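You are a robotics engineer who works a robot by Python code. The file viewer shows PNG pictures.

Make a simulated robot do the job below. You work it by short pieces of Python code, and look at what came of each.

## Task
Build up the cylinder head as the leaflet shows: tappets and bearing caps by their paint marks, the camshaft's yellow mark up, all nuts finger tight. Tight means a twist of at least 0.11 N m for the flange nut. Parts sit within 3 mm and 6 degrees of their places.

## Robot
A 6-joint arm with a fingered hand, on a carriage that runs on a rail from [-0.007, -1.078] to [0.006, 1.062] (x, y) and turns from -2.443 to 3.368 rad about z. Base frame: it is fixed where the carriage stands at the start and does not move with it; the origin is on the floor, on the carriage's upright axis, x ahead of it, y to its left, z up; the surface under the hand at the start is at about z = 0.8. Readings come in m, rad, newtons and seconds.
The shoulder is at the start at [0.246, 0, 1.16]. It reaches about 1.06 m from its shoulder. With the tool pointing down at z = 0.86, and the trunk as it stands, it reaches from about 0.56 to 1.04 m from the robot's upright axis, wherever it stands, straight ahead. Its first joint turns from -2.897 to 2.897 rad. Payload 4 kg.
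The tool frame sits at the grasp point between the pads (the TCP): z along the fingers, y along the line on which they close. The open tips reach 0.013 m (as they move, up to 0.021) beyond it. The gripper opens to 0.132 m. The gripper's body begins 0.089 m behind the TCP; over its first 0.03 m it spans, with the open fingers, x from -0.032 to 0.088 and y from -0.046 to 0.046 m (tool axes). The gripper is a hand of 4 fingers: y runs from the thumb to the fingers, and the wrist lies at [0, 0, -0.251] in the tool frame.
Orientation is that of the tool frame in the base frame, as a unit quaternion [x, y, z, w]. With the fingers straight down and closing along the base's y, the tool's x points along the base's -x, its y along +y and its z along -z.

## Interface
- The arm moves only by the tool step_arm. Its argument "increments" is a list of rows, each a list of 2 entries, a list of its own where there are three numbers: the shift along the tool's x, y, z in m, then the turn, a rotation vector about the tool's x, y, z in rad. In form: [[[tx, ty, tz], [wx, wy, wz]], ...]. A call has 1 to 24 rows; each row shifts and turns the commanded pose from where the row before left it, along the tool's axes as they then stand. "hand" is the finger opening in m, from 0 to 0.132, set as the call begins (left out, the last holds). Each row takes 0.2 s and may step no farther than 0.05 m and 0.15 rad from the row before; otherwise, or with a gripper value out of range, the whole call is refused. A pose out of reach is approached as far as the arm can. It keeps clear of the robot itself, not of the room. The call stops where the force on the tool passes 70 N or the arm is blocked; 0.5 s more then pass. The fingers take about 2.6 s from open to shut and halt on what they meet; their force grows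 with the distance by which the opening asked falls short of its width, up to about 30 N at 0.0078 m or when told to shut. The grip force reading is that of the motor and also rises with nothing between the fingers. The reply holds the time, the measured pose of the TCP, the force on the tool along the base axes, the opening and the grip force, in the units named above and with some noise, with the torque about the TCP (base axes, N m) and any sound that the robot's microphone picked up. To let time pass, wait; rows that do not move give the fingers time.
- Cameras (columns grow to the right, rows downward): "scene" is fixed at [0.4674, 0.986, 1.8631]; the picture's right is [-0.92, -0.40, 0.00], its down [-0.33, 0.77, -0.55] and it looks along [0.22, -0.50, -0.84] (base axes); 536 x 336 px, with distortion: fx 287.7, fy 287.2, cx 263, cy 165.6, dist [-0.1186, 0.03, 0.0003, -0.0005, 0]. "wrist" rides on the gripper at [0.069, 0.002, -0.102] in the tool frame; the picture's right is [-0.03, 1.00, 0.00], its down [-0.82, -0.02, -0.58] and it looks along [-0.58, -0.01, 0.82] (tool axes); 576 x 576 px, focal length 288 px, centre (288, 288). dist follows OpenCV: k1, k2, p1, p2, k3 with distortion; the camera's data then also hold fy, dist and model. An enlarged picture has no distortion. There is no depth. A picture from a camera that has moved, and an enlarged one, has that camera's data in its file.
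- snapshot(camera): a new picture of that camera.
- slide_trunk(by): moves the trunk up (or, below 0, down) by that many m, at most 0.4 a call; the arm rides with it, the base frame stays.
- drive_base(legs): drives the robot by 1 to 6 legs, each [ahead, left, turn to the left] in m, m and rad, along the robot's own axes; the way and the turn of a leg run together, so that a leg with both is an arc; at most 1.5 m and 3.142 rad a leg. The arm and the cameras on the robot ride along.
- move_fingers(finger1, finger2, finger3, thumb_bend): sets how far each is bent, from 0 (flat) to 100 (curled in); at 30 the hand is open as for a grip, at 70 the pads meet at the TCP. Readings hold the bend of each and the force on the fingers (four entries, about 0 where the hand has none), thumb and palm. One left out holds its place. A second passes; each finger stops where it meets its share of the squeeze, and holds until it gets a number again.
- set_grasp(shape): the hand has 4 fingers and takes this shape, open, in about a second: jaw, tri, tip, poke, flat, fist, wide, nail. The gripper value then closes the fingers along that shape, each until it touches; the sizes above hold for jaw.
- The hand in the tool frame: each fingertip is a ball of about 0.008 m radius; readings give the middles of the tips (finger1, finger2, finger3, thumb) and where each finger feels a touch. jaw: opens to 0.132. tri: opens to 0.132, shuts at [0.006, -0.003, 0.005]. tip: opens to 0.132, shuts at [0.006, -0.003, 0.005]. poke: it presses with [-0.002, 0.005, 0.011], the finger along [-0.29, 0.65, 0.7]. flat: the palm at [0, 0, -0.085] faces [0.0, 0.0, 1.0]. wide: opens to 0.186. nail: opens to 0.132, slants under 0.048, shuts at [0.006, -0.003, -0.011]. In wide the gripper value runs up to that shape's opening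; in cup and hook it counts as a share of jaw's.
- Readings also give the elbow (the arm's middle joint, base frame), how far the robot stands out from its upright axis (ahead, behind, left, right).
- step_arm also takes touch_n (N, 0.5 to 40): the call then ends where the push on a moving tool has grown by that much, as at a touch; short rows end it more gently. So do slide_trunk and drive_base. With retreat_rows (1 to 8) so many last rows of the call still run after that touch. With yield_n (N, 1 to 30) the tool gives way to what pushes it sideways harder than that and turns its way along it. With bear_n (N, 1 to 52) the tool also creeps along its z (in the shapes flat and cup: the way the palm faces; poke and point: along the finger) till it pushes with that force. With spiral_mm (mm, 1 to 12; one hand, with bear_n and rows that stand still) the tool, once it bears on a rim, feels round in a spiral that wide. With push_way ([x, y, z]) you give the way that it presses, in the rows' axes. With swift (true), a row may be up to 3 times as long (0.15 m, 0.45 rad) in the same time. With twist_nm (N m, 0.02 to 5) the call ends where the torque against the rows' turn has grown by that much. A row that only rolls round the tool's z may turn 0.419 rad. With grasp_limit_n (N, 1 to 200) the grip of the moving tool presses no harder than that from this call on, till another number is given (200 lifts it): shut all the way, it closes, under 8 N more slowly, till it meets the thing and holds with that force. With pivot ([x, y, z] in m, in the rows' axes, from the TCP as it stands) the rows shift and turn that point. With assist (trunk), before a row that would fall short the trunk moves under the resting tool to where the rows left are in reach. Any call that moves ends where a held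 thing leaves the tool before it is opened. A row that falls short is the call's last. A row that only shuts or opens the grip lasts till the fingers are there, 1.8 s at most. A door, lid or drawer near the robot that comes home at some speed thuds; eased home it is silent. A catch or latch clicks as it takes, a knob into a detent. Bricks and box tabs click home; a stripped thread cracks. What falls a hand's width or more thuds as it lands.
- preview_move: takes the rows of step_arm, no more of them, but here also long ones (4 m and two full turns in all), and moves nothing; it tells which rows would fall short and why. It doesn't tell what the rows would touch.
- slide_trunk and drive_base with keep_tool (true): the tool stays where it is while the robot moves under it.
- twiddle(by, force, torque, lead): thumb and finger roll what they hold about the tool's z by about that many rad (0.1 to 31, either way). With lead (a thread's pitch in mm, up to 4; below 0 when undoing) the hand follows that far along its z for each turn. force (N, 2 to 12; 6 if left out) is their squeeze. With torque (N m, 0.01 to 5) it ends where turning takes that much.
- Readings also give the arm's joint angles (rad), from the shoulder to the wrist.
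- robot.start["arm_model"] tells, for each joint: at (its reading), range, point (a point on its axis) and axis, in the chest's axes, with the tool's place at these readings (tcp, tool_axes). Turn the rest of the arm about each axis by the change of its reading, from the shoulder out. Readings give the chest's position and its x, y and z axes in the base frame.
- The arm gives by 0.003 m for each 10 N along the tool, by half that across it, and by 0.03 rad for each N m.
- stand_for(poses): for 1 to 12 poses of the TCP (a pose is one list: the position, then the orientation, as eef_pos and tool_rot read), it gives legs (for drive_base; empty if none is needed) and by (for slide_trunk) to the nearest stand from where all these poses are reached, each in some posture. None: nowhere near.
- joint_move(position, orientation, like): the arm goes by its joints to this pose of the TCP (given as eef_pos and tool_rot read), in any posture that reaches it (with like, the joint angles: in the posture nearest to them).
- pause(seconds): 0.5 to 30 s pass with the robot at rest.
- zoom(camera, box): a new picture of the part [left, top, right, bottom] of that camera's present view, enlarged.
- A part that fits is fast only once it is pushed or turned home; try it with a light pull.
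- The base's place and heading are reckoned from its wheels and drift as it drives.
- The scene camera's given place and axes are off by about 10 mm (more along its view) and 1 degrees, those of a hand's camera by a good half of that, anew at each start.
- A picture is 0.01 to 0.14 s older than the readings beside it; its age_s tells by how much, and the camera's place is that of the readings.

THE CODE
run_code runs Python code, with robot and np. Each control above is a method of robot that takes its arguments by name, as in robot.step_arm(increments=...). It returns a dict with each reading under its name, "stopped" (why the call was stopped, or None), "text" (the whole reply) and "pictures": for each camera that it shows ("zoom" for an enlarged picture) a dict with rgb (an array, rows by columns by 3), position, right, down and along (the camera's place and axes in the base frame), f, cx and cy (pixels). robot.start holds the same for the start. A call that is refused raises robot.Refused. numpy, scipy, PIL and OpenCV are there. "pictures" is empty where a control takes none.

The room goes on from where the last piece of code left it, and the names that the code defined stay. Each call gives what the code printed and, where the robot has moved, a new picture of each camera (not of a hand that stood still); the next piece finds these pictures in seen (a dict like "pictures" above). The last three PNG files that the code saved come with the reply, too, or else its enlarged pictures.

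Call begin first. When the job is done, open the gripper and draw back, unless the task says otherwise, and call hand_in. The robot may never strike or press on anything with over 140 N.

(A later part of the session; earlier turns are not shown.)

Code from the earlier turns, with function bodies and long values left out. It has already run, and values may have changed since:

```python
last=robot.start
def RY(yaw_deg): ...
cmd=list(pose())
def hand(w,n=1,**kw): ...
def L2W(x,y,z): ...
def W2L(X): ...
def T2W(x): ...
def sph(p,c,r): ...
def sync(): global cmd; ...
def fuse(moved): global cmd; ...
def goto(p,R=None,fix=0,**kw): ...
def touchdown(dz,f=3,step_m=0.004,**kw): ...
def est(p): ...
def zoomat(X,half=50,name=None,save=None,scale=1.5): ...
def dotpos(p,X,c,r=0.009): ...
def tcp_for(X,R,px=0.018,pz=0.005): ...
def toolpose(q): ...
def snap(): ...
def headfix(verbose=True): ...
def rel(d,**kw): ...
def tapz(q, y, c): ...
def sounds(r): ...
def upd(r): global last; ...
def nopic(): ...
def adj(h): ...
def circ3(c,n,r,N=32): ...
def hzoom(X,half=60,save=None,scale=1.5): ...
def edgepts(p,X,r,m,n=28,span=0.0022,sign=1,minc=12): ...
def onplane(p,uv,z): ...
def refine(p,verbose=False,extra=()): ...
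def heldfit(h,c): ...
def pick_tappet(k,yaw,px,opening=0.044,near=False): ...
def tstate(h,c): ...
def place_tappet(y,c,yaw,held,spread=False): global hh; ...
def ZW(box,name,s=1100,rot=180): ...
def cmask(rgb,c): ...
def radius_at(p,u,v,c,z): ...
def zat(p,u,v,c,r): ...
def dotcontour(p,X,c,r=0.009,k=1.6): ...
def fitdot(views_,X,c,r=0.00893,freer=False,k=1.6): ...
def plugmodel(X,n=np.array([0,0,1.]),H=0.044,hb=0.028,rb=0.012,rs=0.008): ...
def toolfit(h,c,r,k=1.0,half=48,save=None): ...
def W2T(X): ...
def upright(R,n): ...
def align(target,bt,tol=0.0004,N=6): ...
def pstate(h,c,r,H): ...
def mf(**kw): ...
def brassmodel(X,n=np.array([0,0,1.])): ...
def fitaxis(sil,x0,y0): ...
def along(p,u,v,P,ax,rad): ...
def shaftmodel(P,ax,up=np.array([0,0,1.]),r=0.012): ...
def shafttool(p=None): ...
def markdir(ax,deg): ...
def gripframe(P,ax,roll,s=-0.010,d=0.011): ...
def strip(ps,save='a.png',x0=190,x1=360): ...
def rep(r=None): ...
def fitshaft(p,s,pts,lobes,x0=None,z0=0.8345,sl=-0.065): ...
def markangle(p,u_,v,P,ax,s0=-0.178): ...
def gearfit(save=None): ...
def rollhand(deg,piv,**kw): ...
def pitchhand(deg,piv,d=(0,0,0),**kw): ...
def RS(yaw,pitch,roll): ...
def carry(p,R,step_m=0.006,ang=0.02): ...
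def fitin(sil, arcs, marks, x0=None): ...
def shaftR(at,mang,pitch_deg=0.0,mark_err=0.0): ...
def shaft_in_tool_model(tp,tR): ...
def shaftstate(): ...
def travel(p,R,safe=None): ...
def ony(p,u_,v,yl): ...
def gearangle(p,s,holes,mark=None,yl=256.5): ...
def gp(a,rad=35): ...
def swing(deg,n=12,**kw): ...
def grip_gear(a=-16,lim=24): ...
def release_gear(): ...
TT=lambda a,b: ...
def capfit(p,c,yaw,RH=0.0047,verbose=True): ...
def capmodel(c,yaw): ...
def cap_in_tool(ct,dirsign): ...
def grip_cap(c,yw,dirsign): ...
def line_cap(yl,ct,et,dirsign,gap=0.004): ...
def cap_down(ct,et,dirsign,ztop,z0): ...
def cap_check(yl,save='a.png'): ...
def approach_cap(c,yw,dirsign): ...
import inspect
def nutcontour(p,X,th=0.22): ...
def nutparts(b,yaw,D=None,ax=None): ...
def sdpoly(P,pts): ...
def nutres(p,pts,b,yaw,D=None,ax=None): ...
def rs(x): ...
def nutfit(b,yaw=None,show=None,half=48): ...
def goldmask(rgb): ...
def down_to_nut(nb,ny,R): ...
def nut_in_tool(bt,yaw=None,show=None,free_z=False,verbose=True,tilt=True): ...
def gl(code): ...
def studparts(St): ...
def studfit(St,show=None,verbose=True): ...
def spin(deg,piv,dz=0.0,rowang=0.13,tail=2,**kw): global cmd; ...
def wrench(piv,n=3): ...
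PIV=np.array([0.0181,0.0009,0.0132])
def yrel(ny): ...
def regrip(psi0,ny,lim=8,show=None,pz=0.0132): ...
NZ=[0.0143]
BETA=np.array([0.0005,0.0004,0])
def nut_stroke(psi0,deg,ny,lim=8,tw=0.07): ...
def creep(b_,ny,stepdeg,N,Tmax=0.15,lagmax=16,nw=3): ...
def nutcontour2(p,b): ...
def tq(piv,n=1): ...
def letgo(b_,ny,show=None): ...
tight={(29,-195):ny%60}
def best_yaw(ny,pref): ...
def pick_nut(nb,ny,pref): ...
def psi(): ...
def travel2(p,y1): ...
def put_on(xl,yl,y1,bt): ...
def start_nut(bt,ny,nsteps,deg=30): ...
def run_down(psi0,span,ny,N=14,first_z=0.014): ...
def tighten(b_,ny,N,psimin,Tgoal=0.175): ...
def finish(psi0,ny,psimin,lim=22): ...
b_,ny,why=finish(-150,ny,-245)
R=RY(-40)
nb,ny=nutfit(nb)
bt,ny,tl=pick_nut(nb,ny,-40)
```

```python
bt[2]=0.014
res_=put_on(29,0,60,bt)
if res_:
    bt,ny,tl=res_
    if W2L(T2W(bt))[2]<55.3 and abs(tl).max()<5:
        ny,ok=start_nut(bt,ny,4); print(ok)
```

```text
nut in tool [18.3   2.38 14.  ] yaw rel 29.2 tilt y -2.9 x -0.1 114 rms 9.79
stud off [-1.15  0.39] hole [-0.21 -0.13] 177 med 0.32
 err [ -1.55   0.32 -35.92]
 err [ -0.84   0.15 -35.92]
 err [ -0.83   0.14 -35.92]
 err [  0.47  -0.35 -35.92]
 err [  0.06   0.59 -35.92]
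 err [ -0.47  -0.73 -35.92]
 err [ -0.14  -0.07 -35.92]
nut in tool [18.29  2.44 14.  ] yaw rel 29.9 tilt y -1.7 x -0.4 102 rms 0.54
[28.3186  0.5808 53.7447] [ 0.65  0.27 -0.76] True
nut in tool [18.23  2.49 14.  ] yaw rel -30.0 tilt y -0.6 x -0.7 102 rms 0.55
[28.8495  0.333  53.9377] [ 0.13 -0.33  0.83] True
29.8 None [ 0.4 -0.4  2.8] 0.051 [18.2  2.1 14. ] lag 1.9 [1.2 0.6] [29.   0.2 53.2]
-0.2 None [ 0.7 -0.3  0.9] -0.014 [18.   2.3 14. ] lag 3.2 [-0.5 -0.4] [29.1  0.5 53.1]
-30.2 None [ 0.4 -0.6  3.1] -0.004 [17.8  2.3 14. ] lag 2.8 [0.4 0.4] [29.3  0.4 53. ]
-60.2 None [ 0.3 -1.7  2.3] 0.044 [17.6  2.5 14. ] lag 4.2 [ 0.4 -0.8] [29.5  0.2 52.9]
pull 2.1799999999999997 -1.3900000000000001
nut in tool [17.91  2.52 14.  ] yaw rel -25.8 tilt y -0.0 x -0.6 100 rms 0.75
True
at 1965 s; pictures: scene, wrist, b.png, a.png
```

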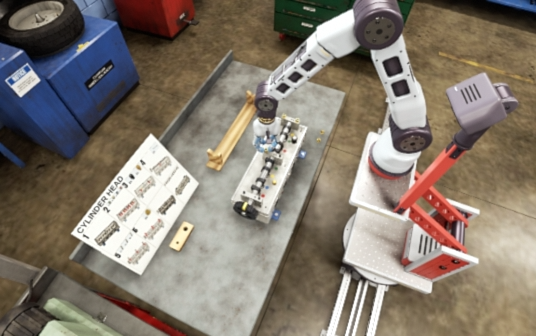

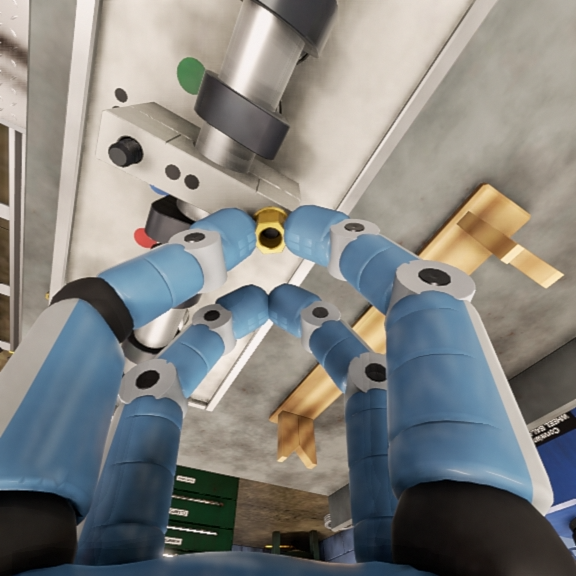

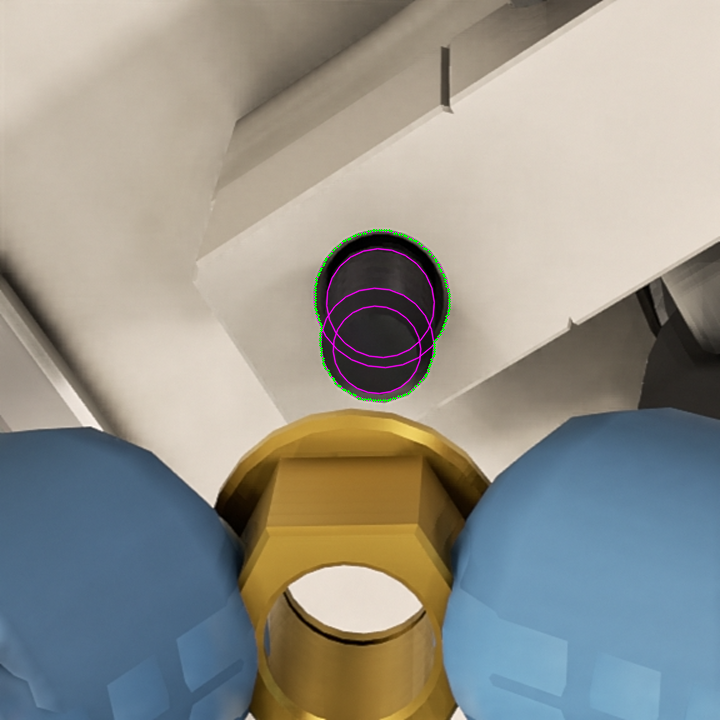

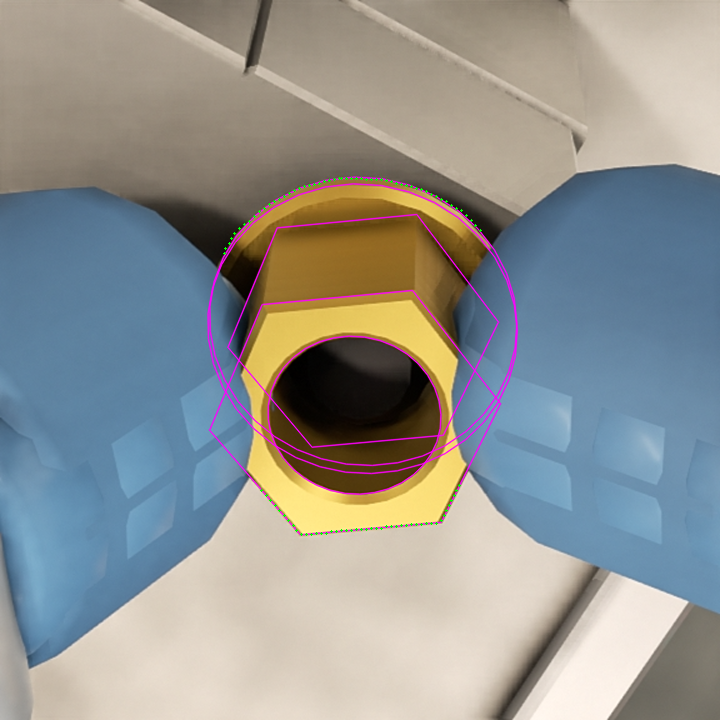

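```python
b_,ny,seated=run_down(62,120,ny,N=10,first_z=0.0142)
```

```text
base [29.1  0.5 52.7] from 63 to -62 lag -0.2->2.3 F [ 0.4 -3.   0.5] T 0.015 [7.6, 0.0, 0.1, 0.0, 8.9] total 124
base [29.  -0.1 52.6] from 61 to -62 lag 0.1->0.7 F [-0.7 -1.7  0. ] T -0.004 [6.6, 0.0, 0.0, 0.1, 8.3] total 247
base [28.3  0.5 51.6] from 60 to -62 lag -0.2->4.4 F [-0.8 -2.5 -0.3] T 0.027 [6.5, 0.0, 0.0, 0.0, 8.3] total 368
base [28.6  0.2 51.5] from 63 to -62 lag -0.2->3.5 F [-0.  -0.5 -0.6] T -0.004 [6.6, 0.0, 0.0, 0.1, 7.1] total 493
base [29.3  0.  49.7] from 62 to -62 lag -0.2->2.1 F [ 0.5 -1.2  0.3] T 0.019 [7.2, 0.0, 0.0, 0.0, 7.6] total 616
base [28.2  0.1 50.2] from 61 to -62 lag -0.2->3.3 F [-0.3 -1.8  0.1] T 0.001 [7.4, 0.0, 0.0, 0.0, 8.0] total 739
base [28.7 -0.1 49.7] from 62 to -61 lag -0.6->1.2 F [-1.2 -1.9  0.5] T -0.013 [6.5, 0.0, 0.1, 0.0, 8.6] total 863
base [28.3 -0.1 48.7] from 60 to -61 lag 0.2->3.4 F [-0.4 -1.2 -0.3] T 0.023 [7.3, 0.0, 0.0, 0.0, 8.1] total 985
base [28.   0.4 48.3] from 62 to -61 lag -0.1->2.4 F [ 0.9 -1.6  0.3] T 0.031 [8.1, 0.1, 0.1, 0.1, 8.0] total 1108
   stop at -39 lag 4.4 T 0.087 [ 1.1 -1.9  0.9] stopped in row 21: the torque grew by the amount asked; the 
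base [28.2  0.6 47.4] from 61 to -39 lag 0.1->4.4 F [ 1.1 -1.9  0.9] T 0.087 [7.5, 0.0, 0.0, 0.0, 11.2] total 1208
at 2101 s; pictures: scene, wrist, a.png
```

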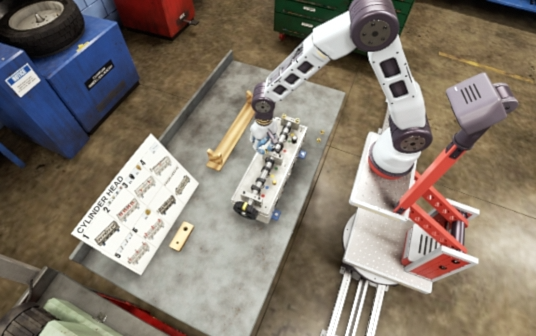

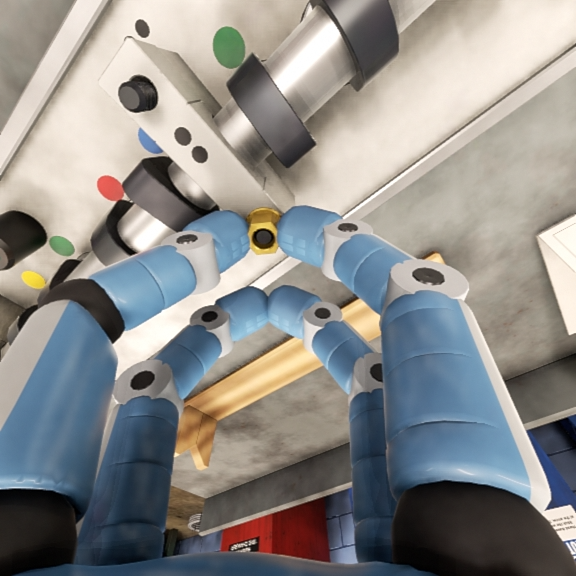

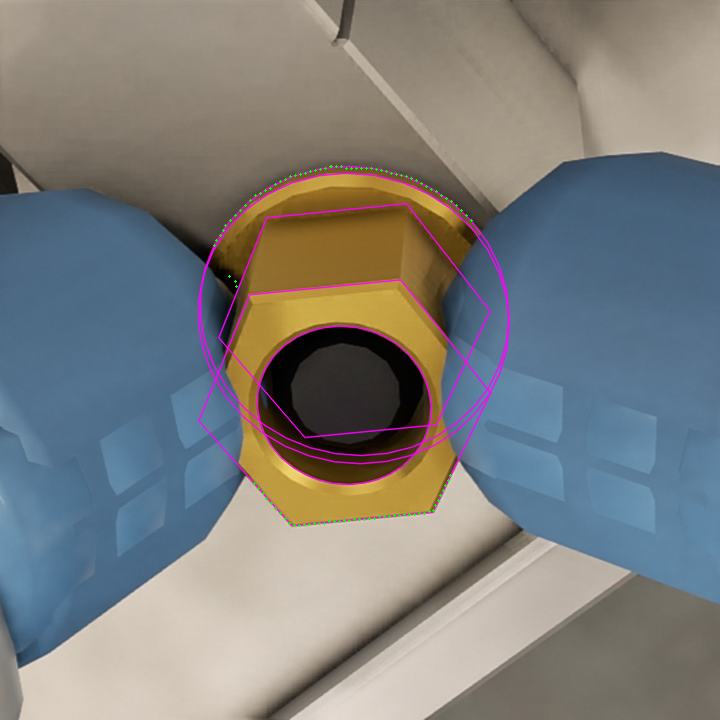

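```python
print(last.get('touch'),last['fingertips'])
def tighten(b_,ny,N,psimin,Tgoal=0.175):
    why='n'; stepdeg=10
    for k in range(N):
        if psi()-stepdeg<psimin: why='range'; break
        spin(stepdeg,b_-BETA*.5,rowang=0.05,tail=1)
        F,T=tq(b_,3)
        if np.hypot(*F[:2])>1.8: rel(np.r_[np.clip(F[:2]*0.0001,-.0004,.0004),0],tail=1)
        F,T=tq(b_,6); b2,ny2,tl=nut_in_tool(b_,ny-stepdeg*.5,verbose=False,tilt=False); dn=ny-ny2; ny=ny2
        tips=last['fingertips']; lag=(yrel(ny)+20)%60-20; print('psi %.1f nut %.1f (+%.1f) lag %.1f T %.3f'%(psi(),ny%60,dn,lag,T),np.round(F,1),last['finger forces'][0],last['finger forces'][4],'gap %.1f'%((tips[0][1]-tips[3][1])*1000),'z',tips[0][2],tips[3][2],[np.round(np.array(t)*1000,1) for t in (last.get('touch') or []) if t] if DBG else '')
        if T>0.1 or lag>9: stepdeg=5
        if T>Tgoal:
            F,T=tq(b_,10); print('   held %.3f'%T)
            if T>Tgoal-0.015: why='tight'; break
        if lag>18: why='lag'; break
    return ny,T,why
DBG=True
def finish(psi0,ny,psimin,lim=22,pz=0.0148,Tgoal=0.175):
    hand(0.026,4); NZ[0]=0.014
    b_,ny,Bl=regrip(psi0,ny,lim=8,pz=pz); hand(0.0,5,grasp_limit_n=lim); print(Bl,psi(),'nut %.1f'%(ny%60),last['finger forces'])
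    ny,T,why=tighten(b_,ny,24,psimin,Tgoal); print(why)
    nut_in_tool(b_,ny,tilt=False,show='a.png')
    return b_,ny,why
b_,ny,why=finish(45,ny,-65)
```

```text
[[0.0178, 0.0068, 0.0059], None, None, [0.02, -0.0102, 0.0094]] [[0.0179, 0.0121, 0.0041], [-0.0185, 0.0047, 0.0038], [-0.0184, -0.007, 0.0033], [0.0182, -0.0129, 0.0054]]
[28.7112 -0.0298 47.438 ] 25.935199403838112 nut 26.2 [20.6, 0.0, 0.1, 0.0, 19.8, 0.1]
psi 15.9 nut 16.1 (+10.1) lag 0.2 T 0.021 [ 0.1 -1.3  0.2] 20.2 21.3 gap 22.3 z 0.0056 0.0031 [array([18.5,  6.4,  5.8]), array([18.7, -5.4,  3.9])]
psi 5.9 nut 6.9 (+9.2) lag 0.9 T 0.010 [-0.  -1.4  0.2] 20.1 21.5 gap 22.3 z 0.0056 0.0031 [array([17.6,  6.6,  4.7]), array([19.4, -6.7,  5.2])]
psi -4.1 nut 57.0 (+9.8) lag 1.1 T 0.018 [-0.8 -0.1 -0.2] 21.0 20.9 gap 22.3 z 0.0056 0.0031 [array([18. ,  7.4,  5.5]), array([19.4, -5.8,  5.5])]
psi -14.1 nut 46.5 (+10.5) lag 0.6 T 0.009 [-0.3 -1.  -0.1] 20.7 21.4 gap 22.0 z 0.0056 0.0046 [array([18.2,  5.9,  5. ]), array([18.9, -6.9,  4.8])]
psi -24.1 nut 37.3 (+9.2) lag 1.4 T 0.021 [-0.   0.1 -0.1] 21.1 21.1 gap 22.0 z 0.0056 0.0046 [array([17.5,  7.2,  5.3]), array([17.6, -7.3,  4.7])]
psi -34.1 nut 27.8 (+9.5) lag 1.9 T 0.026 [ 0.2 -0.8 -0. ] 20.9 21.3 gap 22.0 z 0.0056 0.0046 [array([17.8,  7.3,  5.1]), array([18.1, -5.8,  4.6])]
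psi -44.1 nut 15.4 (+12.4) lag -0.5 T 0.027 [ 0.3 -1.1  0.1] 20.9 21.4 gap 21.8 z 0.0056 0.0051 [array([18.3,  7. ,  5.8]), array([19.1, -6.2,  5.1])]
psi -54.1 nut 6.0 (+9.4) lag 0.1 T -0.016 [-0.1 -0.5 -0.1] 21.6 21.7 gap 22.6 z 0.0056 0.004 [array([17.8,  7.4,  5.1]), array([18. , -5.9,  3.7])]
psi -64.1 nut 57.5 (+8.5) lag 1.6 T 0.007 [-1.  -0.5 -0. ] 21.1 21.7 gap 22.6 z 0.0056 0.004 [array([17.6,  7. ,  5.4]), array([18. , -5.2,  3.8])]
range
nut in tool [17.57  0.38 14.8 ] yaw rel -28.4 tilt y 1.4 x 0.0 89 rms 4.32
at 2151 s; pictures: scene, wrist, a.png
```

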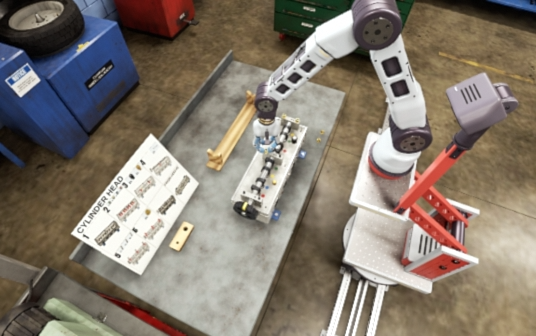

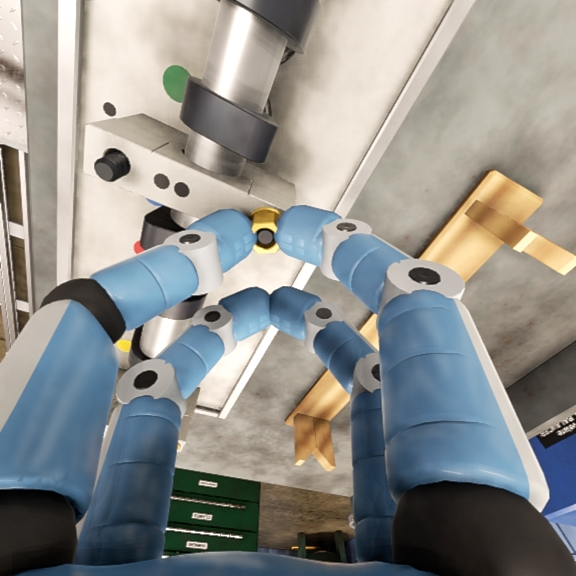

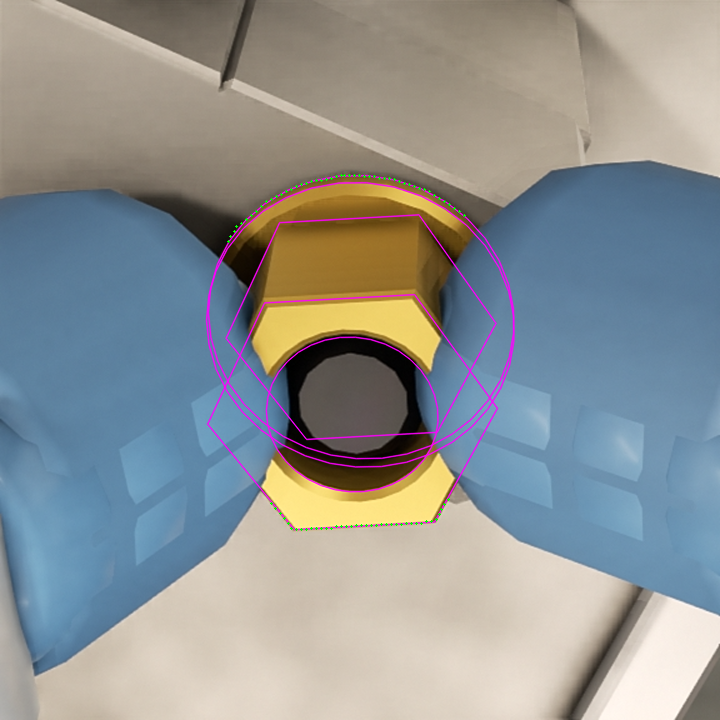

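```python
b_,ny,why=finish(45,ny,-65)
```

```text
[28.3811 -0.1366 48.0931] 57.52635846634542 nut 57.4 [19.6, 0.1, 0.0, 0.1, 19.4, 0.0]
psi 47.5 nut 48.5 (+8.9) lag 0.9 T 0.014 [-0.5 -0.3 -2.2] 19.4 19.1 gap 22.5 z 0.0047 0.0051 [array([18.2,  7.2,  5.4]), array([18.2, -5.7,  3.8])]
psi 37.5 nut 38.0 (+10.5) lag 0.4 T 0.014 [-0.9  0.4 -2.3] 19.8 19.1 gap 22.5 z 0.0047 0.0051 [array([18.1,  6.7,  5.3]), array([19.1, -6.2,  4.5])]
psi 27.5 nut 29.2 (+8.8) lag 1.6 T 0.020 [ 0.5 -1.3 -0.7] 19.0 20.5 gap 22.5 z 0.0047 0.0051 [array([17.9,  7.4,  5.1]), array([18.6, -5.8,  4.3])]
psi 17.5 nut 18.3 (+10.8) lag 0.8 T 0.016 [-0.2 -0.3 -0.9] 19.5 19.8 gap 22.5 z 0.0047 0.0051 [array([18. ,  6.8,  4.9]), array([18.1, -6.5,  3.9])]
psi 7.5 nut 7.3 (+11.1) lag -0.3 T 0.032 [-0.2 -1.2 -0.1] 19.3 20.6 gap 23.2 z 0.0047 0.0042 [array([17.9,  6.7,  4.6]), array([18.4, -6. ,  3.7])]
psi -2.5 nut 57.9 (+9.3) lag 0.4 T -0.009 [-1.4 -0.6 -2.3] 19.3 20.1 gap 22.6 z 0.0047 0.0043 [array([17.4,  6.7,  4.8]), array([18.5, -6.4,  4.1])]
psi -12.5 nut 52.4 (+5.6) lag 4.8 T 0.038 [-1.  -0.5 -0.3] 19.9 20.6 gap 22.6 z 0.0047 0.0043 [array([18.1,  6.7,  5. ]), array([19. , -5.7,  3.8])]
psi -22.5 nut 42.6 (+9.8) lag 5.1 T 0.067 [ 0.6 -0.6 -0.8] 20.1 20.5 gap 22.6 z 0.0047 0.0043 [array([18. ,  7.3,  5.9]), array([19.2, -6. ,  3.7])]
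psi -32.5 nut 34.0 (+8.6) lag 6.5 T 0.088 [-0.4 -2.3 -0.2] 19.6 22.0 gap 22.6 z 0.0047 0.0043 [array([17.9,  6.5,  4.6]), array([19.2, -6.3,  4.6])]
psi -42.5 nut 25.8 (+8.2) lag 8.2 T 0.116 [-0.  -1.1 -0.8] 20.2 21.2 gap 22.6 z 0.0047 0.0043 [array([17.3,  6.2,  4.8]), array([19.6, -6.3,  4. ])]
psi -47.5 nut 22.2 (+3.6) lag 9.7 T 0.129 [-1.4 -2.  -0.1] 19.9 22.4 gap 22.6 z 0.0047 0.0043 [array([18.5,  6.1,  5.5]), array([19. , -5.2,  3.7])]
psi -52.5 nut 19.1 (+3.1) lag 11.6 T 0.113 [-0.4 -0.2 -0.7] 21.2 21.5 gap 22.6 z 0.0047 0.0043 [array([18.5,  7. ,  5.1]), array([19.3, -5.8,  3.9])]
psi -57.5 nut 14.8 (+4.3) lag 12.3 T 0.150 [-0.5 -0.2  0.1] 21.6 22.2 gap 22.6 z 0.0047 0.0043 [array([17.6,  6.8,  4.7]), array([19.3, -5.8,  3.7])]
psi -62.5 nut 11.4 (+3.4) lag 13.8 T 0.165 [-0.9 -0.1 -0.1] 22.0 22.7 gap 22.6 z 0.0047 0.0043 [array([17.2,  8. ,  4.3]), array([19.2, -6.1,  3.9])]
range
nut in tool [17.9  1.  14.8] yaw rel -16.2 tilt y -0.0 x 0.0 89 rms 0.54
at 2253 s; pictures: scene, wrist, a.png
```

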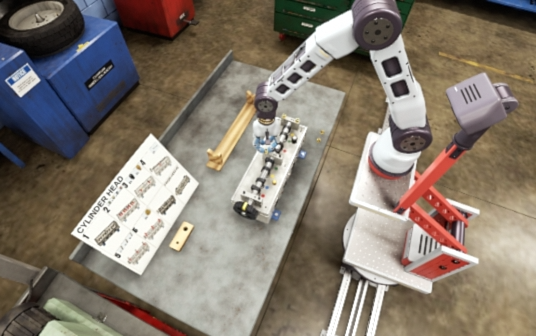

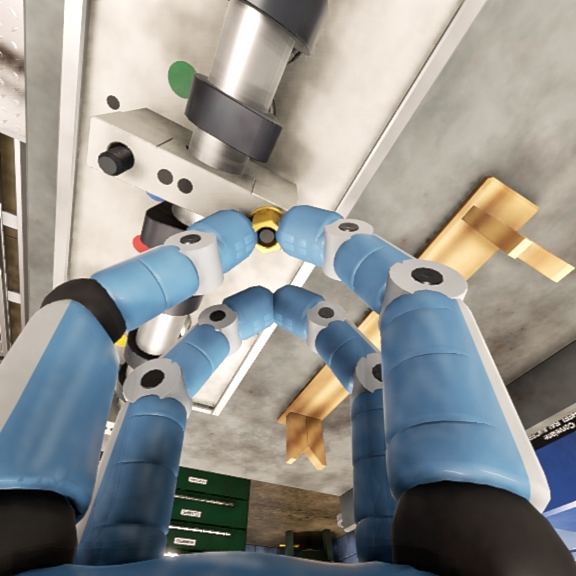

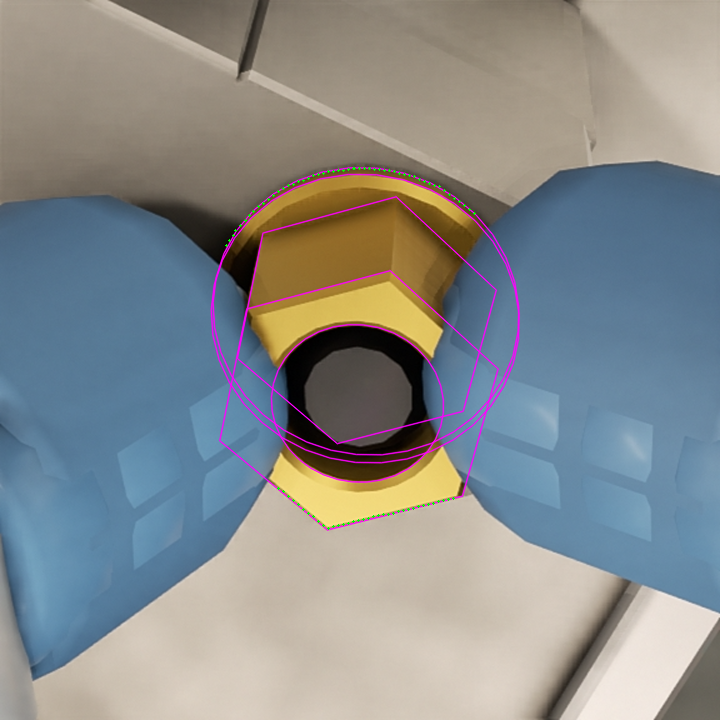

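```python
DBG=False
def tighten(b_,ny,N,psimin,Tgoal=0.175,stepdeg=10):
    why='n'
    for k in range(N):
        if psi()-stepdeg<psimin: why='range'; break
        spin(stepdeg,b_-BETA*.5,rowang=0.05,tail=1)
        F,T=tq(b_,3)
        if np.hypot(*F[:2])>1.8: rel(np.r_[np.clip(F[:2]*0.0001,-.0004,.0004),0],tail=1)
        F,T=tq(b_,6); b2,ny2,tl=nut_in_tool(b_,ny-stepdeg*.5,verbose=False,tilt=False); dn=ny-ny2; ny=ny2
        tips=last['fingertips']; lag=(yrel(ny)+20)%60-20; tz=[round(t[2]*1000,1) for t in (last.get('touch') or []) if t]
        print('psi %.1f nut %.1f (+%.1f) lag %.1f T %.3f'%(psi(),ny%60,dn,lag,T),np.round(F,1),last['finger forces'][0],last['finger forces'][4],'gap %.1f'%((tips[0][1]-tips[3][1])*1000),'touch z',tz)
        if T>0.1 or lag>9: stepdeg=5
        if T>Tgoal and lag>9:
            F,T=tq(b_,10); print('   held %.3f'%T)
            if T>Tgoal-0.015: why='tight'; break
        if lag>17: why='lag'; break
    return ny,T,why
ny,T,why=tighten(b_,ny,3,-78,0.18,5); print(why)
ny=letgo(b_,ny,'b.png'); tight[(29,0)]=ny%60
def goto_nut(xl,yl,y1,ny):
    hand(0.026); B=L2W(xl,yl,47.3); R=RY(y1)
    travel2(B+[0,0,0.03]-R.apply(PIV),y1); goto(B+[0,0,0.005]-R.apply(PIV),R,step_m=0.005,touch_n=3,tail=1); 
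    b_,ny,tl=nut_in_tool(PIV+[0,0,.005],ny,free_z=True,tilt=False); print('nut %.1f'%(ny%60)); return b_,ny
def finish(psi0,ny,psimin,lim=24,pz=0.0148,Tgoal=0.175,z0=0.0145,stepdeg=10):
    hand(0.026,4); NZ[0]=z0
    b_,ny,Bl=regrip(psi0,ny,lim=8,pz=pz); hand(0.0,5,grasp_limit_n=lim); print(Bl,psi(),'nut %.1f'%(ny%60),last['finger forces'])
    ny,T,why=tighten(b_,ny,24,psimin,Tgoal,stepdeg); print(why)
    nut_in_tool(b_,ny,tilt=False,show='a.png',verbose=False)
    return b_,ny,why
b_,ny=goto_nut(29,-195,59,tight[(29,-195)])
b_,ny,why=finish(45,ny,-65,z0=b_[2],stepdeg=7)
```

```text
psi -67.5 nut 6.3 (+5.0) lag 13.8 T 0.175 [-0.1 -0.6 -0.1] 21.7 22.2 gap 22.7 touch z [4.2, 3.4]
psi -72.5 nut 3.8 (+2.5) lag 16.3 T 0.185 [-1.3  0.7 -0.1] 21.8 22.2 gap 23.0 touch z [4.0, 5.2]
   held 0.190
tight
free: nut 4.8 [28.8894  0.0604 47.3717] tilt [-0.1922  0.0244] [-0.015 -0.115  0.185]
nut in tool [17.83  1.39 17.31] yaw rel -29.7 tilt y -0.0 x -0.0 192 rms 0.68
nut 59.4
[  28.1225 -195.0094   47.8493] 59.53810632173118 nut 59.1 [21.8, 0.1, 0.0, 0.0, 22.7, 0.0]
psi 52.5 nut 58.6 (+0.5) lag 6.0 T 0.090 [ 0.4 -1.3 -0. ] 22.1 23.3 gap 22.5 touch z [4.5, 4.6]
psi 45.5 nut 51.5 (+7.0) lag 6.0 T 0.122 [ 2.  -0.8  0.1] 21.7 25.4 gap 22.0 touch z [5.1, 3.9]
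psi 40.5 nut 47.8 (+3.7) lag 7.3 T 0.113 [ 1.2 -2.   0.1] 23.4 25.4 gap 23.1 touch z [5.1, 4.3]
psi 35.5 nut 41.2 (+6.7) lag 5.6 T 0.083 [ 1.8 -3.5  0.2] 22.0 25.8 gap 23.1 touch z [5.7, 4.2]
psi 30.5 nut 42.2 (+-1.1) lag 11.7 T 0.135 [-0.2 -2.   0.1] 23.9 24.9 gap 22.4 touch z [4.6, 3.2]
psi 25.5 nut 36.4 (+5.9) lag 10.8 T 0.129 [ 0.4 -1.2 -0.1] 23.7 25.3 gap 22.5 touch z [4.9, 4.5]
psi 20.5 nut 30.6 (+5.8) lag 10.1 T 0.127 [ 1.  -1.9 -0.1] 23.1 24.0 gap 22.5 touch z [4.8, 3.6]
psi 15.5 nut 29.3 (+1.3) lag 13.8 T 0.227 [ 0.1 -0.3  0.1] 25.5 25.9 gap 22.5 touch z [4.8, 4.3]
   held 0.220
tight
at 2348 s; pictures: scene, wrist, b.png, a.png
```

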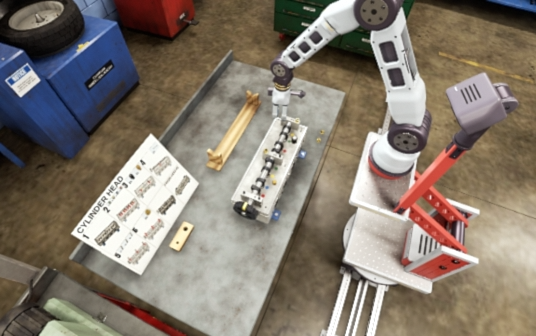

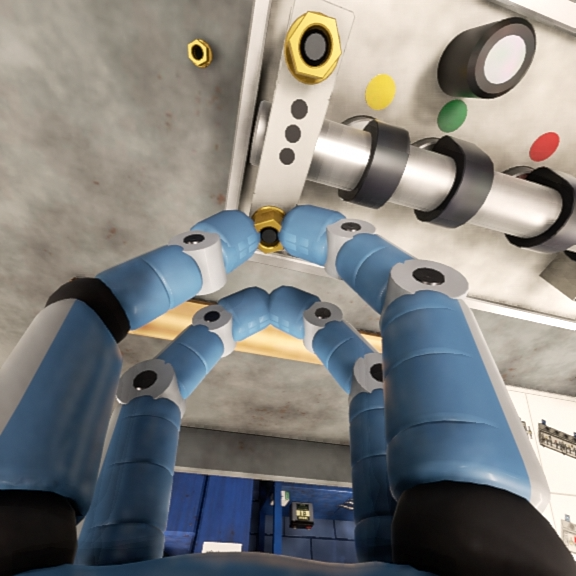

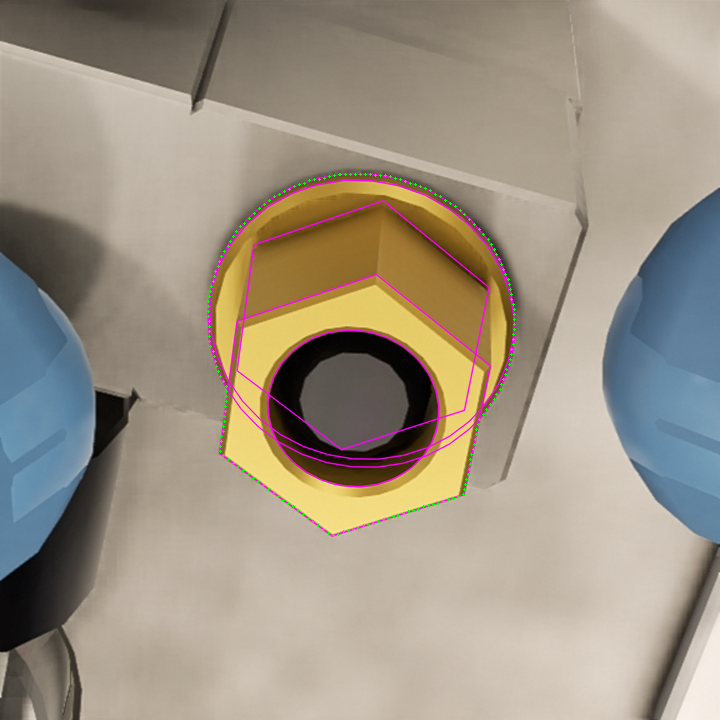

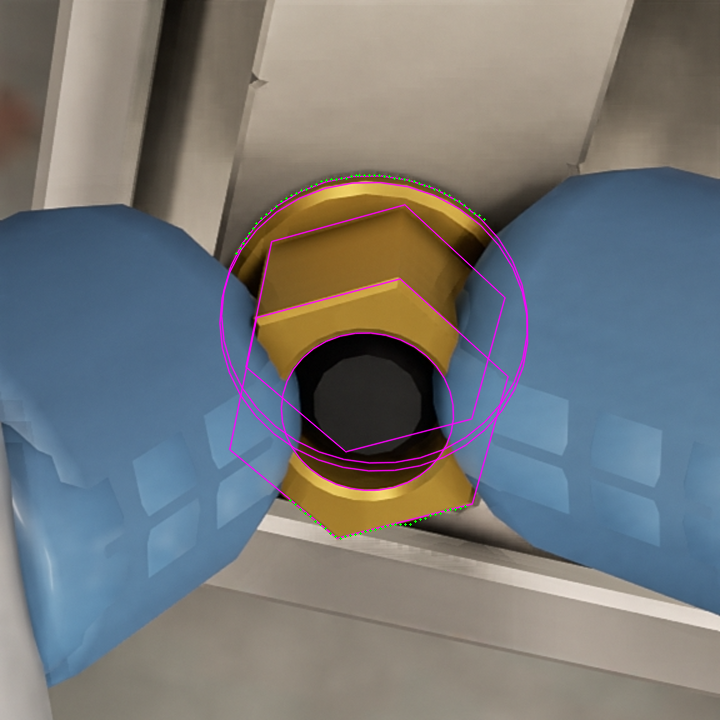

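```python
ny=letgo(b_,ny); tight[(29,-195)]=ny%60
b_,ny=goto_nut(-29,-195,-117,tight[(-29,-195)])
b_,ny,why=finish(-120,ny,-245,z0=b_[2],stepdeg=6)
```

```text
free: nut 30.3 [  28.6803 -194.469    48.1565] tilt [-0.2867  0.0066] [0.2   0.065 0.135]
nut in tool [18.29  1.63 16.41] yaw rel 30.0 tilt y -0.0 x -0.0 196 rms 1.25
nut 3.0
[ -28.9546 -195.4905   48.1457] -116.95981160251206 nut 2.7 [21.6, 0.0, 0.0, 0.0, 21.9, 0.0]
psi -123.0 nut 2.5 (+0.2) lag 5.5 T 0.059 [-1.3  1.4  0. ] 21.3 23.4 gap 22.7 touch z [5.2, 5.5]
psi -129.0 nut 1.4 (+1.1) lag 10.4 T 0.150 [-3.3 -0.9 -0. ] 22.7 25.2 gap 22.7 touch z [5.4, 5.2]
psi -134.0 nut 59.4 (+2.0) lag 13.4 T 0.196 [-2.1  0.8  0.1] 23.9 26.0 gap 22.7 touch z [4.9, 5.2]
   held 0.203
tight
at 2391 s; pictures: scene, wrist, a.png
```

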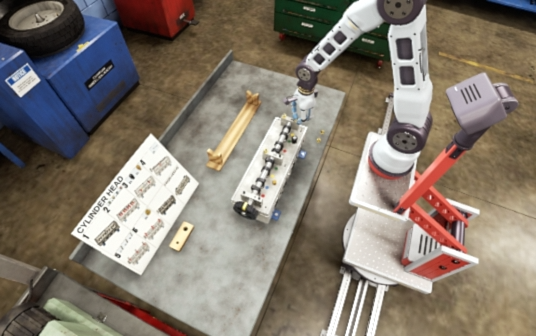

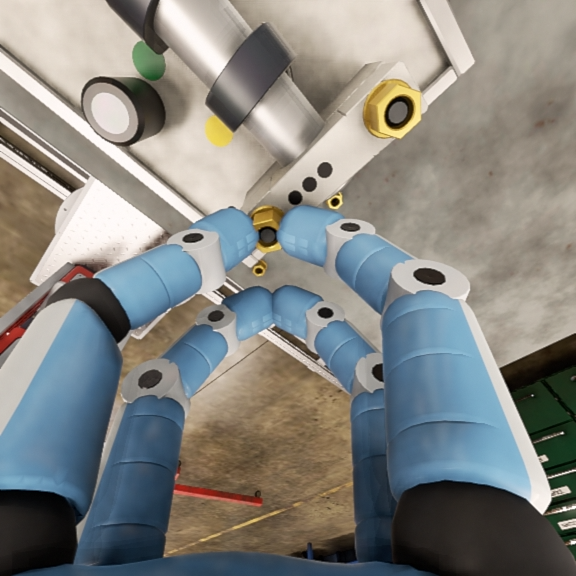

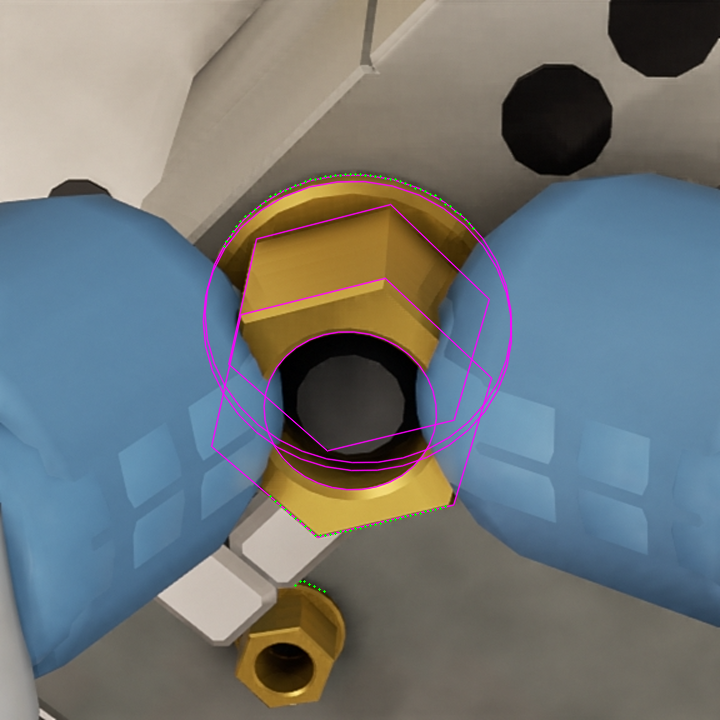

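```python
ny=letgo(b_,ny); tight[(-29,-195)]=ny%60
nb=np.array([0.5394,0.0683,0.8]); hand(0.03)
R=RY(-30)
travel2(nb+[0,0,0.04]-R.apply([0.018,0,0]),-30); nb,ny=nutfit(nb); print(cmd[0],last['eef_pos'],last['joint angles'])
bt,ny,tl=pick_nut(nb,ny,-30)
```

```text
free: nut 0.3 [ -29.223  -195.4669   48.8015] tilt [-0.4657  0.0404] [-0.065  0.17  -0.025]
nut [0.5404 0.0677 0.8   ] yaw 35.1 rms 0.49
[0.5555 0.0591 0.839 ] [0.5552, 0.0596, 0.8386] [0.536, 0.682, 0.0, 2.41, 0.054, 0.051, -1.632]
nut [0.5402 0.0675 0.8   ] yaw 34.6 rms 0.47
True [0.5557 0.0592 0.814 ]
nut [0.5395 0.0678 0.8   ] yaw 34.6 rms 0.47
[0.0183 0.0008 0.0151]
[0.5548, 0.0592, 0.8158] [-0.12, 0.09, -0.12] [0.01, -0.01, -0.01] [4.7, 0.0, 0.0, 0.0, 4.7] [(12.4, 5.1), (6.1, 5.2), (-6.0, 4.6), (-10.9, 4.7)] None
[0.5558, 0.0594, 0.8291] None [0.0, 0.02, 0.0] [4.7, 0.1, 0.1, 0.0, 4.7] [(12.4, 5.1), (6.1, 5.2), (-6.0, 4.6), (-10.9, 4.7)] None
nut in tool [18.3   0.29 13.65] yaw rel -29.8 tilt y -0.9 x 0.9 102 rms 0.53
at 2409 s; pictures: scene, wrist, a.png
```

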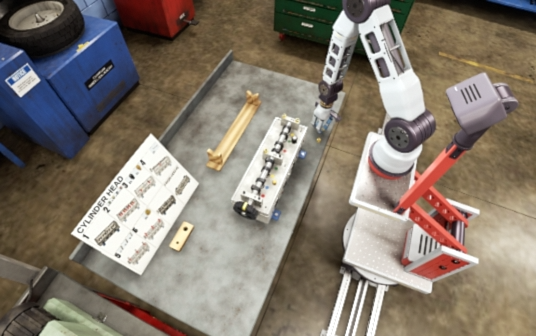

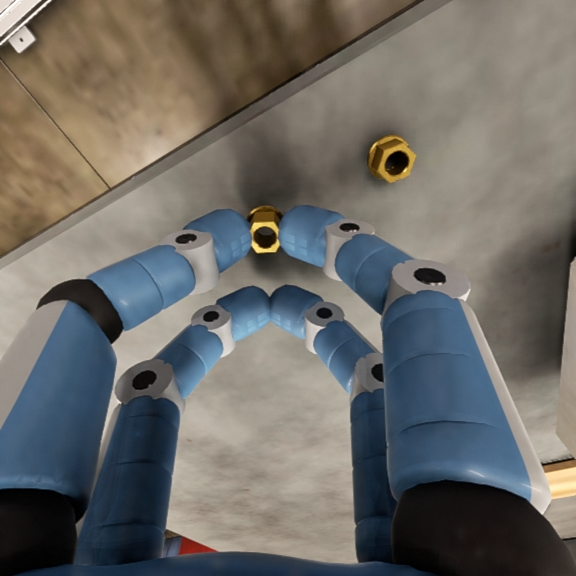

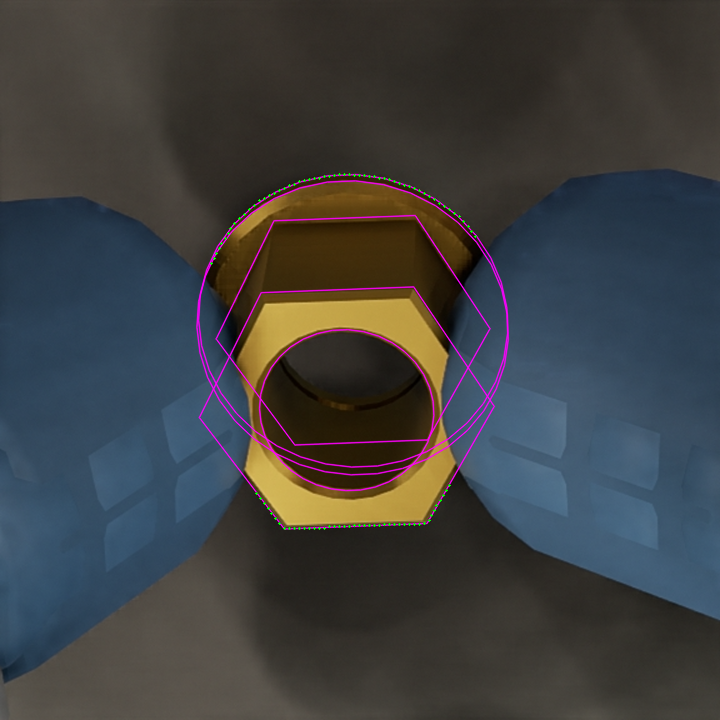

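```python
bt[2]=0.014
res_=put_on(-29,0,-112,bt)
if res_:
    bt,ny,tl=res_
    if W2L(T2W(bt))[2]<55.3 and abs(tl).max()<5:
        ny,ok=start_nut(bt,ny,4); print(ok)
```

```text
nut in tool [18.43  0.45 14.  ] yaw rel -29.2 tilt y -3.1 x 0.5 102 rms 0.56
stud off [0.41 0.25] hole [-0.63  0.3 ] 175 med 0.39
 err [  0.37   0.33 -36.11]
 err [  0.37   0.35 -36.11]
 err [  0.36   0.36 -36.11]
 err [  0.37   0.35 -36.11]
 err [ -0.11   0.17 -36.11]
nut in tool [18.61  0.46 14.  ] yaw rel -30.0 tilt y -3.2 x 0.2 104 rms 0.52
[-28.7785   0.3002  55.0109] [ 0.5   0.37 -0.73] True
nut in tool [18.12  0.41 14.  ] yaw rel -29.9 tilt y -2.3 x 0.2 102 rms 0.53
[-29.5939   0.3736  54.9463] [-0.83 -0.42  0.78] True
-142.1 None [-1.6  1.8  2.1] 0.037 [18.   0.1 14. ] lag 4.8 [-1.6 -0.3] [-29.8   0.4  54.2]
-172.1 None [-0.3  1.3  1.9] 0.005 [18.   0.2 14. ] lag 3.2 [-1.9  0.6] [-29.8   0.3  54.1]
-202.1 None [-0.9  1.4  0.6] -0.007 [17.7  0.6 14. ] lag 4.3 [-2.4  0.3] [-30.2  -0.   54. ]
-232.1 None [0.2 1.3 0.7] 0.023 [17.7  0.6 14. ] lag 5.1 [-2.7 -0.3] [-30.3   0.1  53.9]
pull 0.795 -1.13
nut in tool [17.74  0.52 14.  ] yaw rel -26.4 tilt y -2.4 x -0.2 101 rms 0.61
True
at 2444 s; pictures: scene, wrist, b.png, a.png
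```

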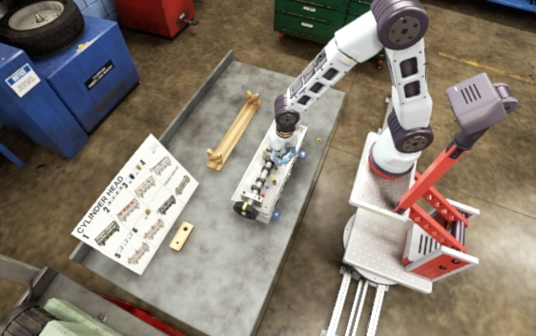

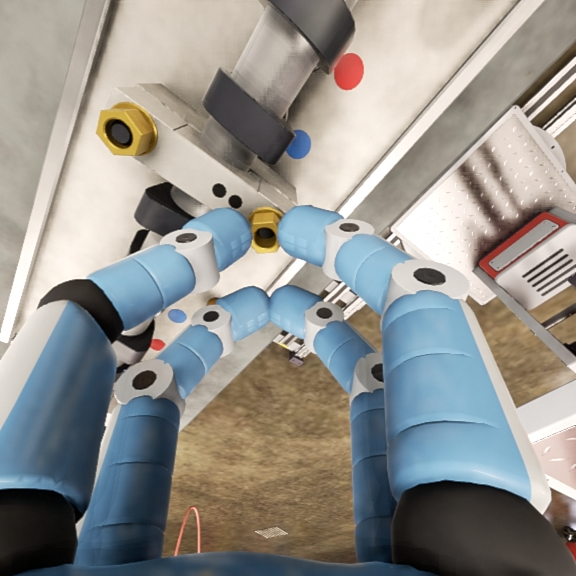

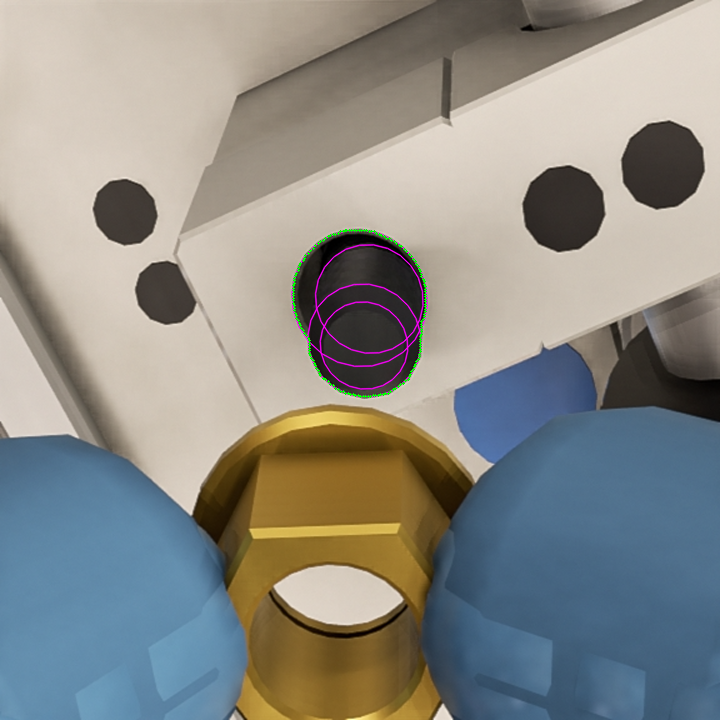

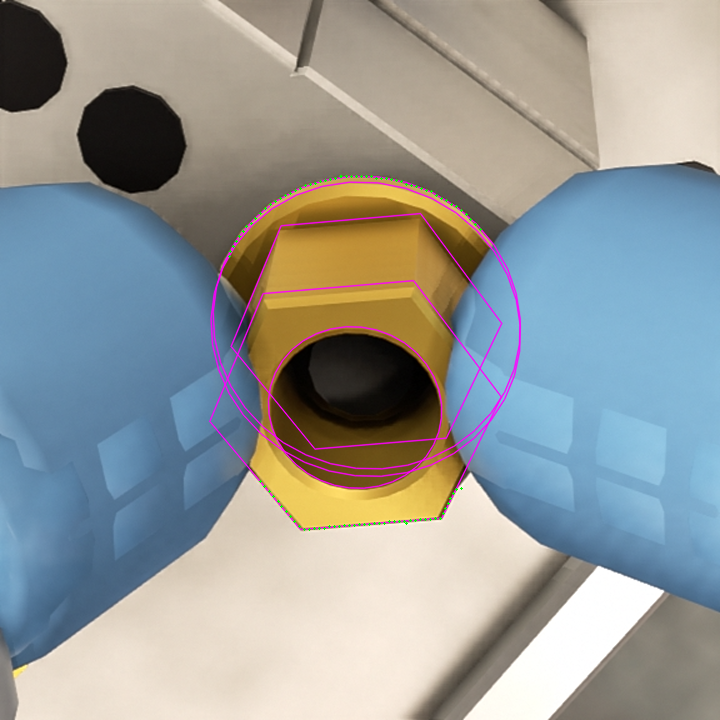

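```python
src=inspect.getsource(run_down).replace("b_,ny,Bl=regrip(psi0,ny,8,pz=0.0135)","b_,ny,Bl=regrip(psi0,ny,8,pz=0.0138 if tot<800 else 0.0147)")
exec(src)
b_,ny,seated=run_down(-110,120,ny,N=13,first_z=0.0142)
```

```text
base [-29.2   0.8  53.2] from -108 to -234 lag -0.3->3.0 F [-0.7  1.   0.3] T 0.000 [7.2, 0.0, 0.0, 0.0, 7.6] total 125
base [-29.6   0.6  52.7] from -110 to -234 lag -0.0->3.7 F [-0.4  0.6  0. ] T 0.049 [7.2, 0.1, 0.0, 0.1, 7.7] total 249
base [-29.7   0.2  51.7] from -110 to -234 lag -0.4->3.2 F [ 0.1  1.6 -0.2] T 0.013 [7.9, 0.0, 0.0, 0.0, 8.4] total 373
base [-29.4   0.5  51.1] from -110 to -234 lag -0.3->3.1 F [-2.8  0.8 -0.3] T 0.036 [9.7, 0.0, 0.0, 0.0, 8.2] total 496
base [-29.4  -0.2  50.2] from -111 to -234 lag -0.2->4.5 F [-0.8  1.   0.5] T -0.009 [6.7, 0.0, 0.0, 0.0, 6.4] total 619
base [-29.2   0.5  50. ] from -109 to -234 lag -0.4->4.0 F [-0.4  0.2  0.1] T 0.033 [6.1, 0.0, 0.0, 0.1, 6.4] total 744
base [-29.5   0.4  49.9] from -109 to -234 lag 0.6->3.8 F [-0.9 -1.6 -0. ] T 0.020 [8.5, 0.1, 0.1, 0.1, 6.6] total 868
base [-29.4   0.3  49.1] from -110 to -234 lag -0.3->3.1 F [-1.8  2.2  0. ] T 0.036 [7.3, 0.1, 0.0, 0.0, 7.5] total 992
base [-29.5   0.2  48.6] from -110 to -234 lag 0.1->3.2 F [-0.8  2.5  0.1] T 0.015 [5.8, 0.1, 0.0, 0.0, 7.1] total 1115
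base [-29.6   0.2  47.8] from -110 to -234 lag 0.2->3.5 F [-0.7  1.2 -0.1] T 0.018 [5.9, 0.0, 0.0, 0.1, 6.5] total 1238
base [-29.5  -0.1  47.6] from -110 to -234 lag -0.4->3.7 F [0.6 1.3 0.6] T 0.038 [8.9, 0.0, 0.0, 0.1, 9.2] total 1362
   stop at -125 lag 11.0 T 0.036 [-0.4 -0.1  0. ] stopped in row 4: the torque grew by the amount asked; the c
base [-29.1   0.1  47.1] from -110 to -125 lag -0.1->11.0 F [-0.4 -0.1  0. ] T 0.036 [6.6, 0.1, 0.0, 0.1, 7.2] total 1377
at 2601 s; pictures: scene, wrist, a.png
```

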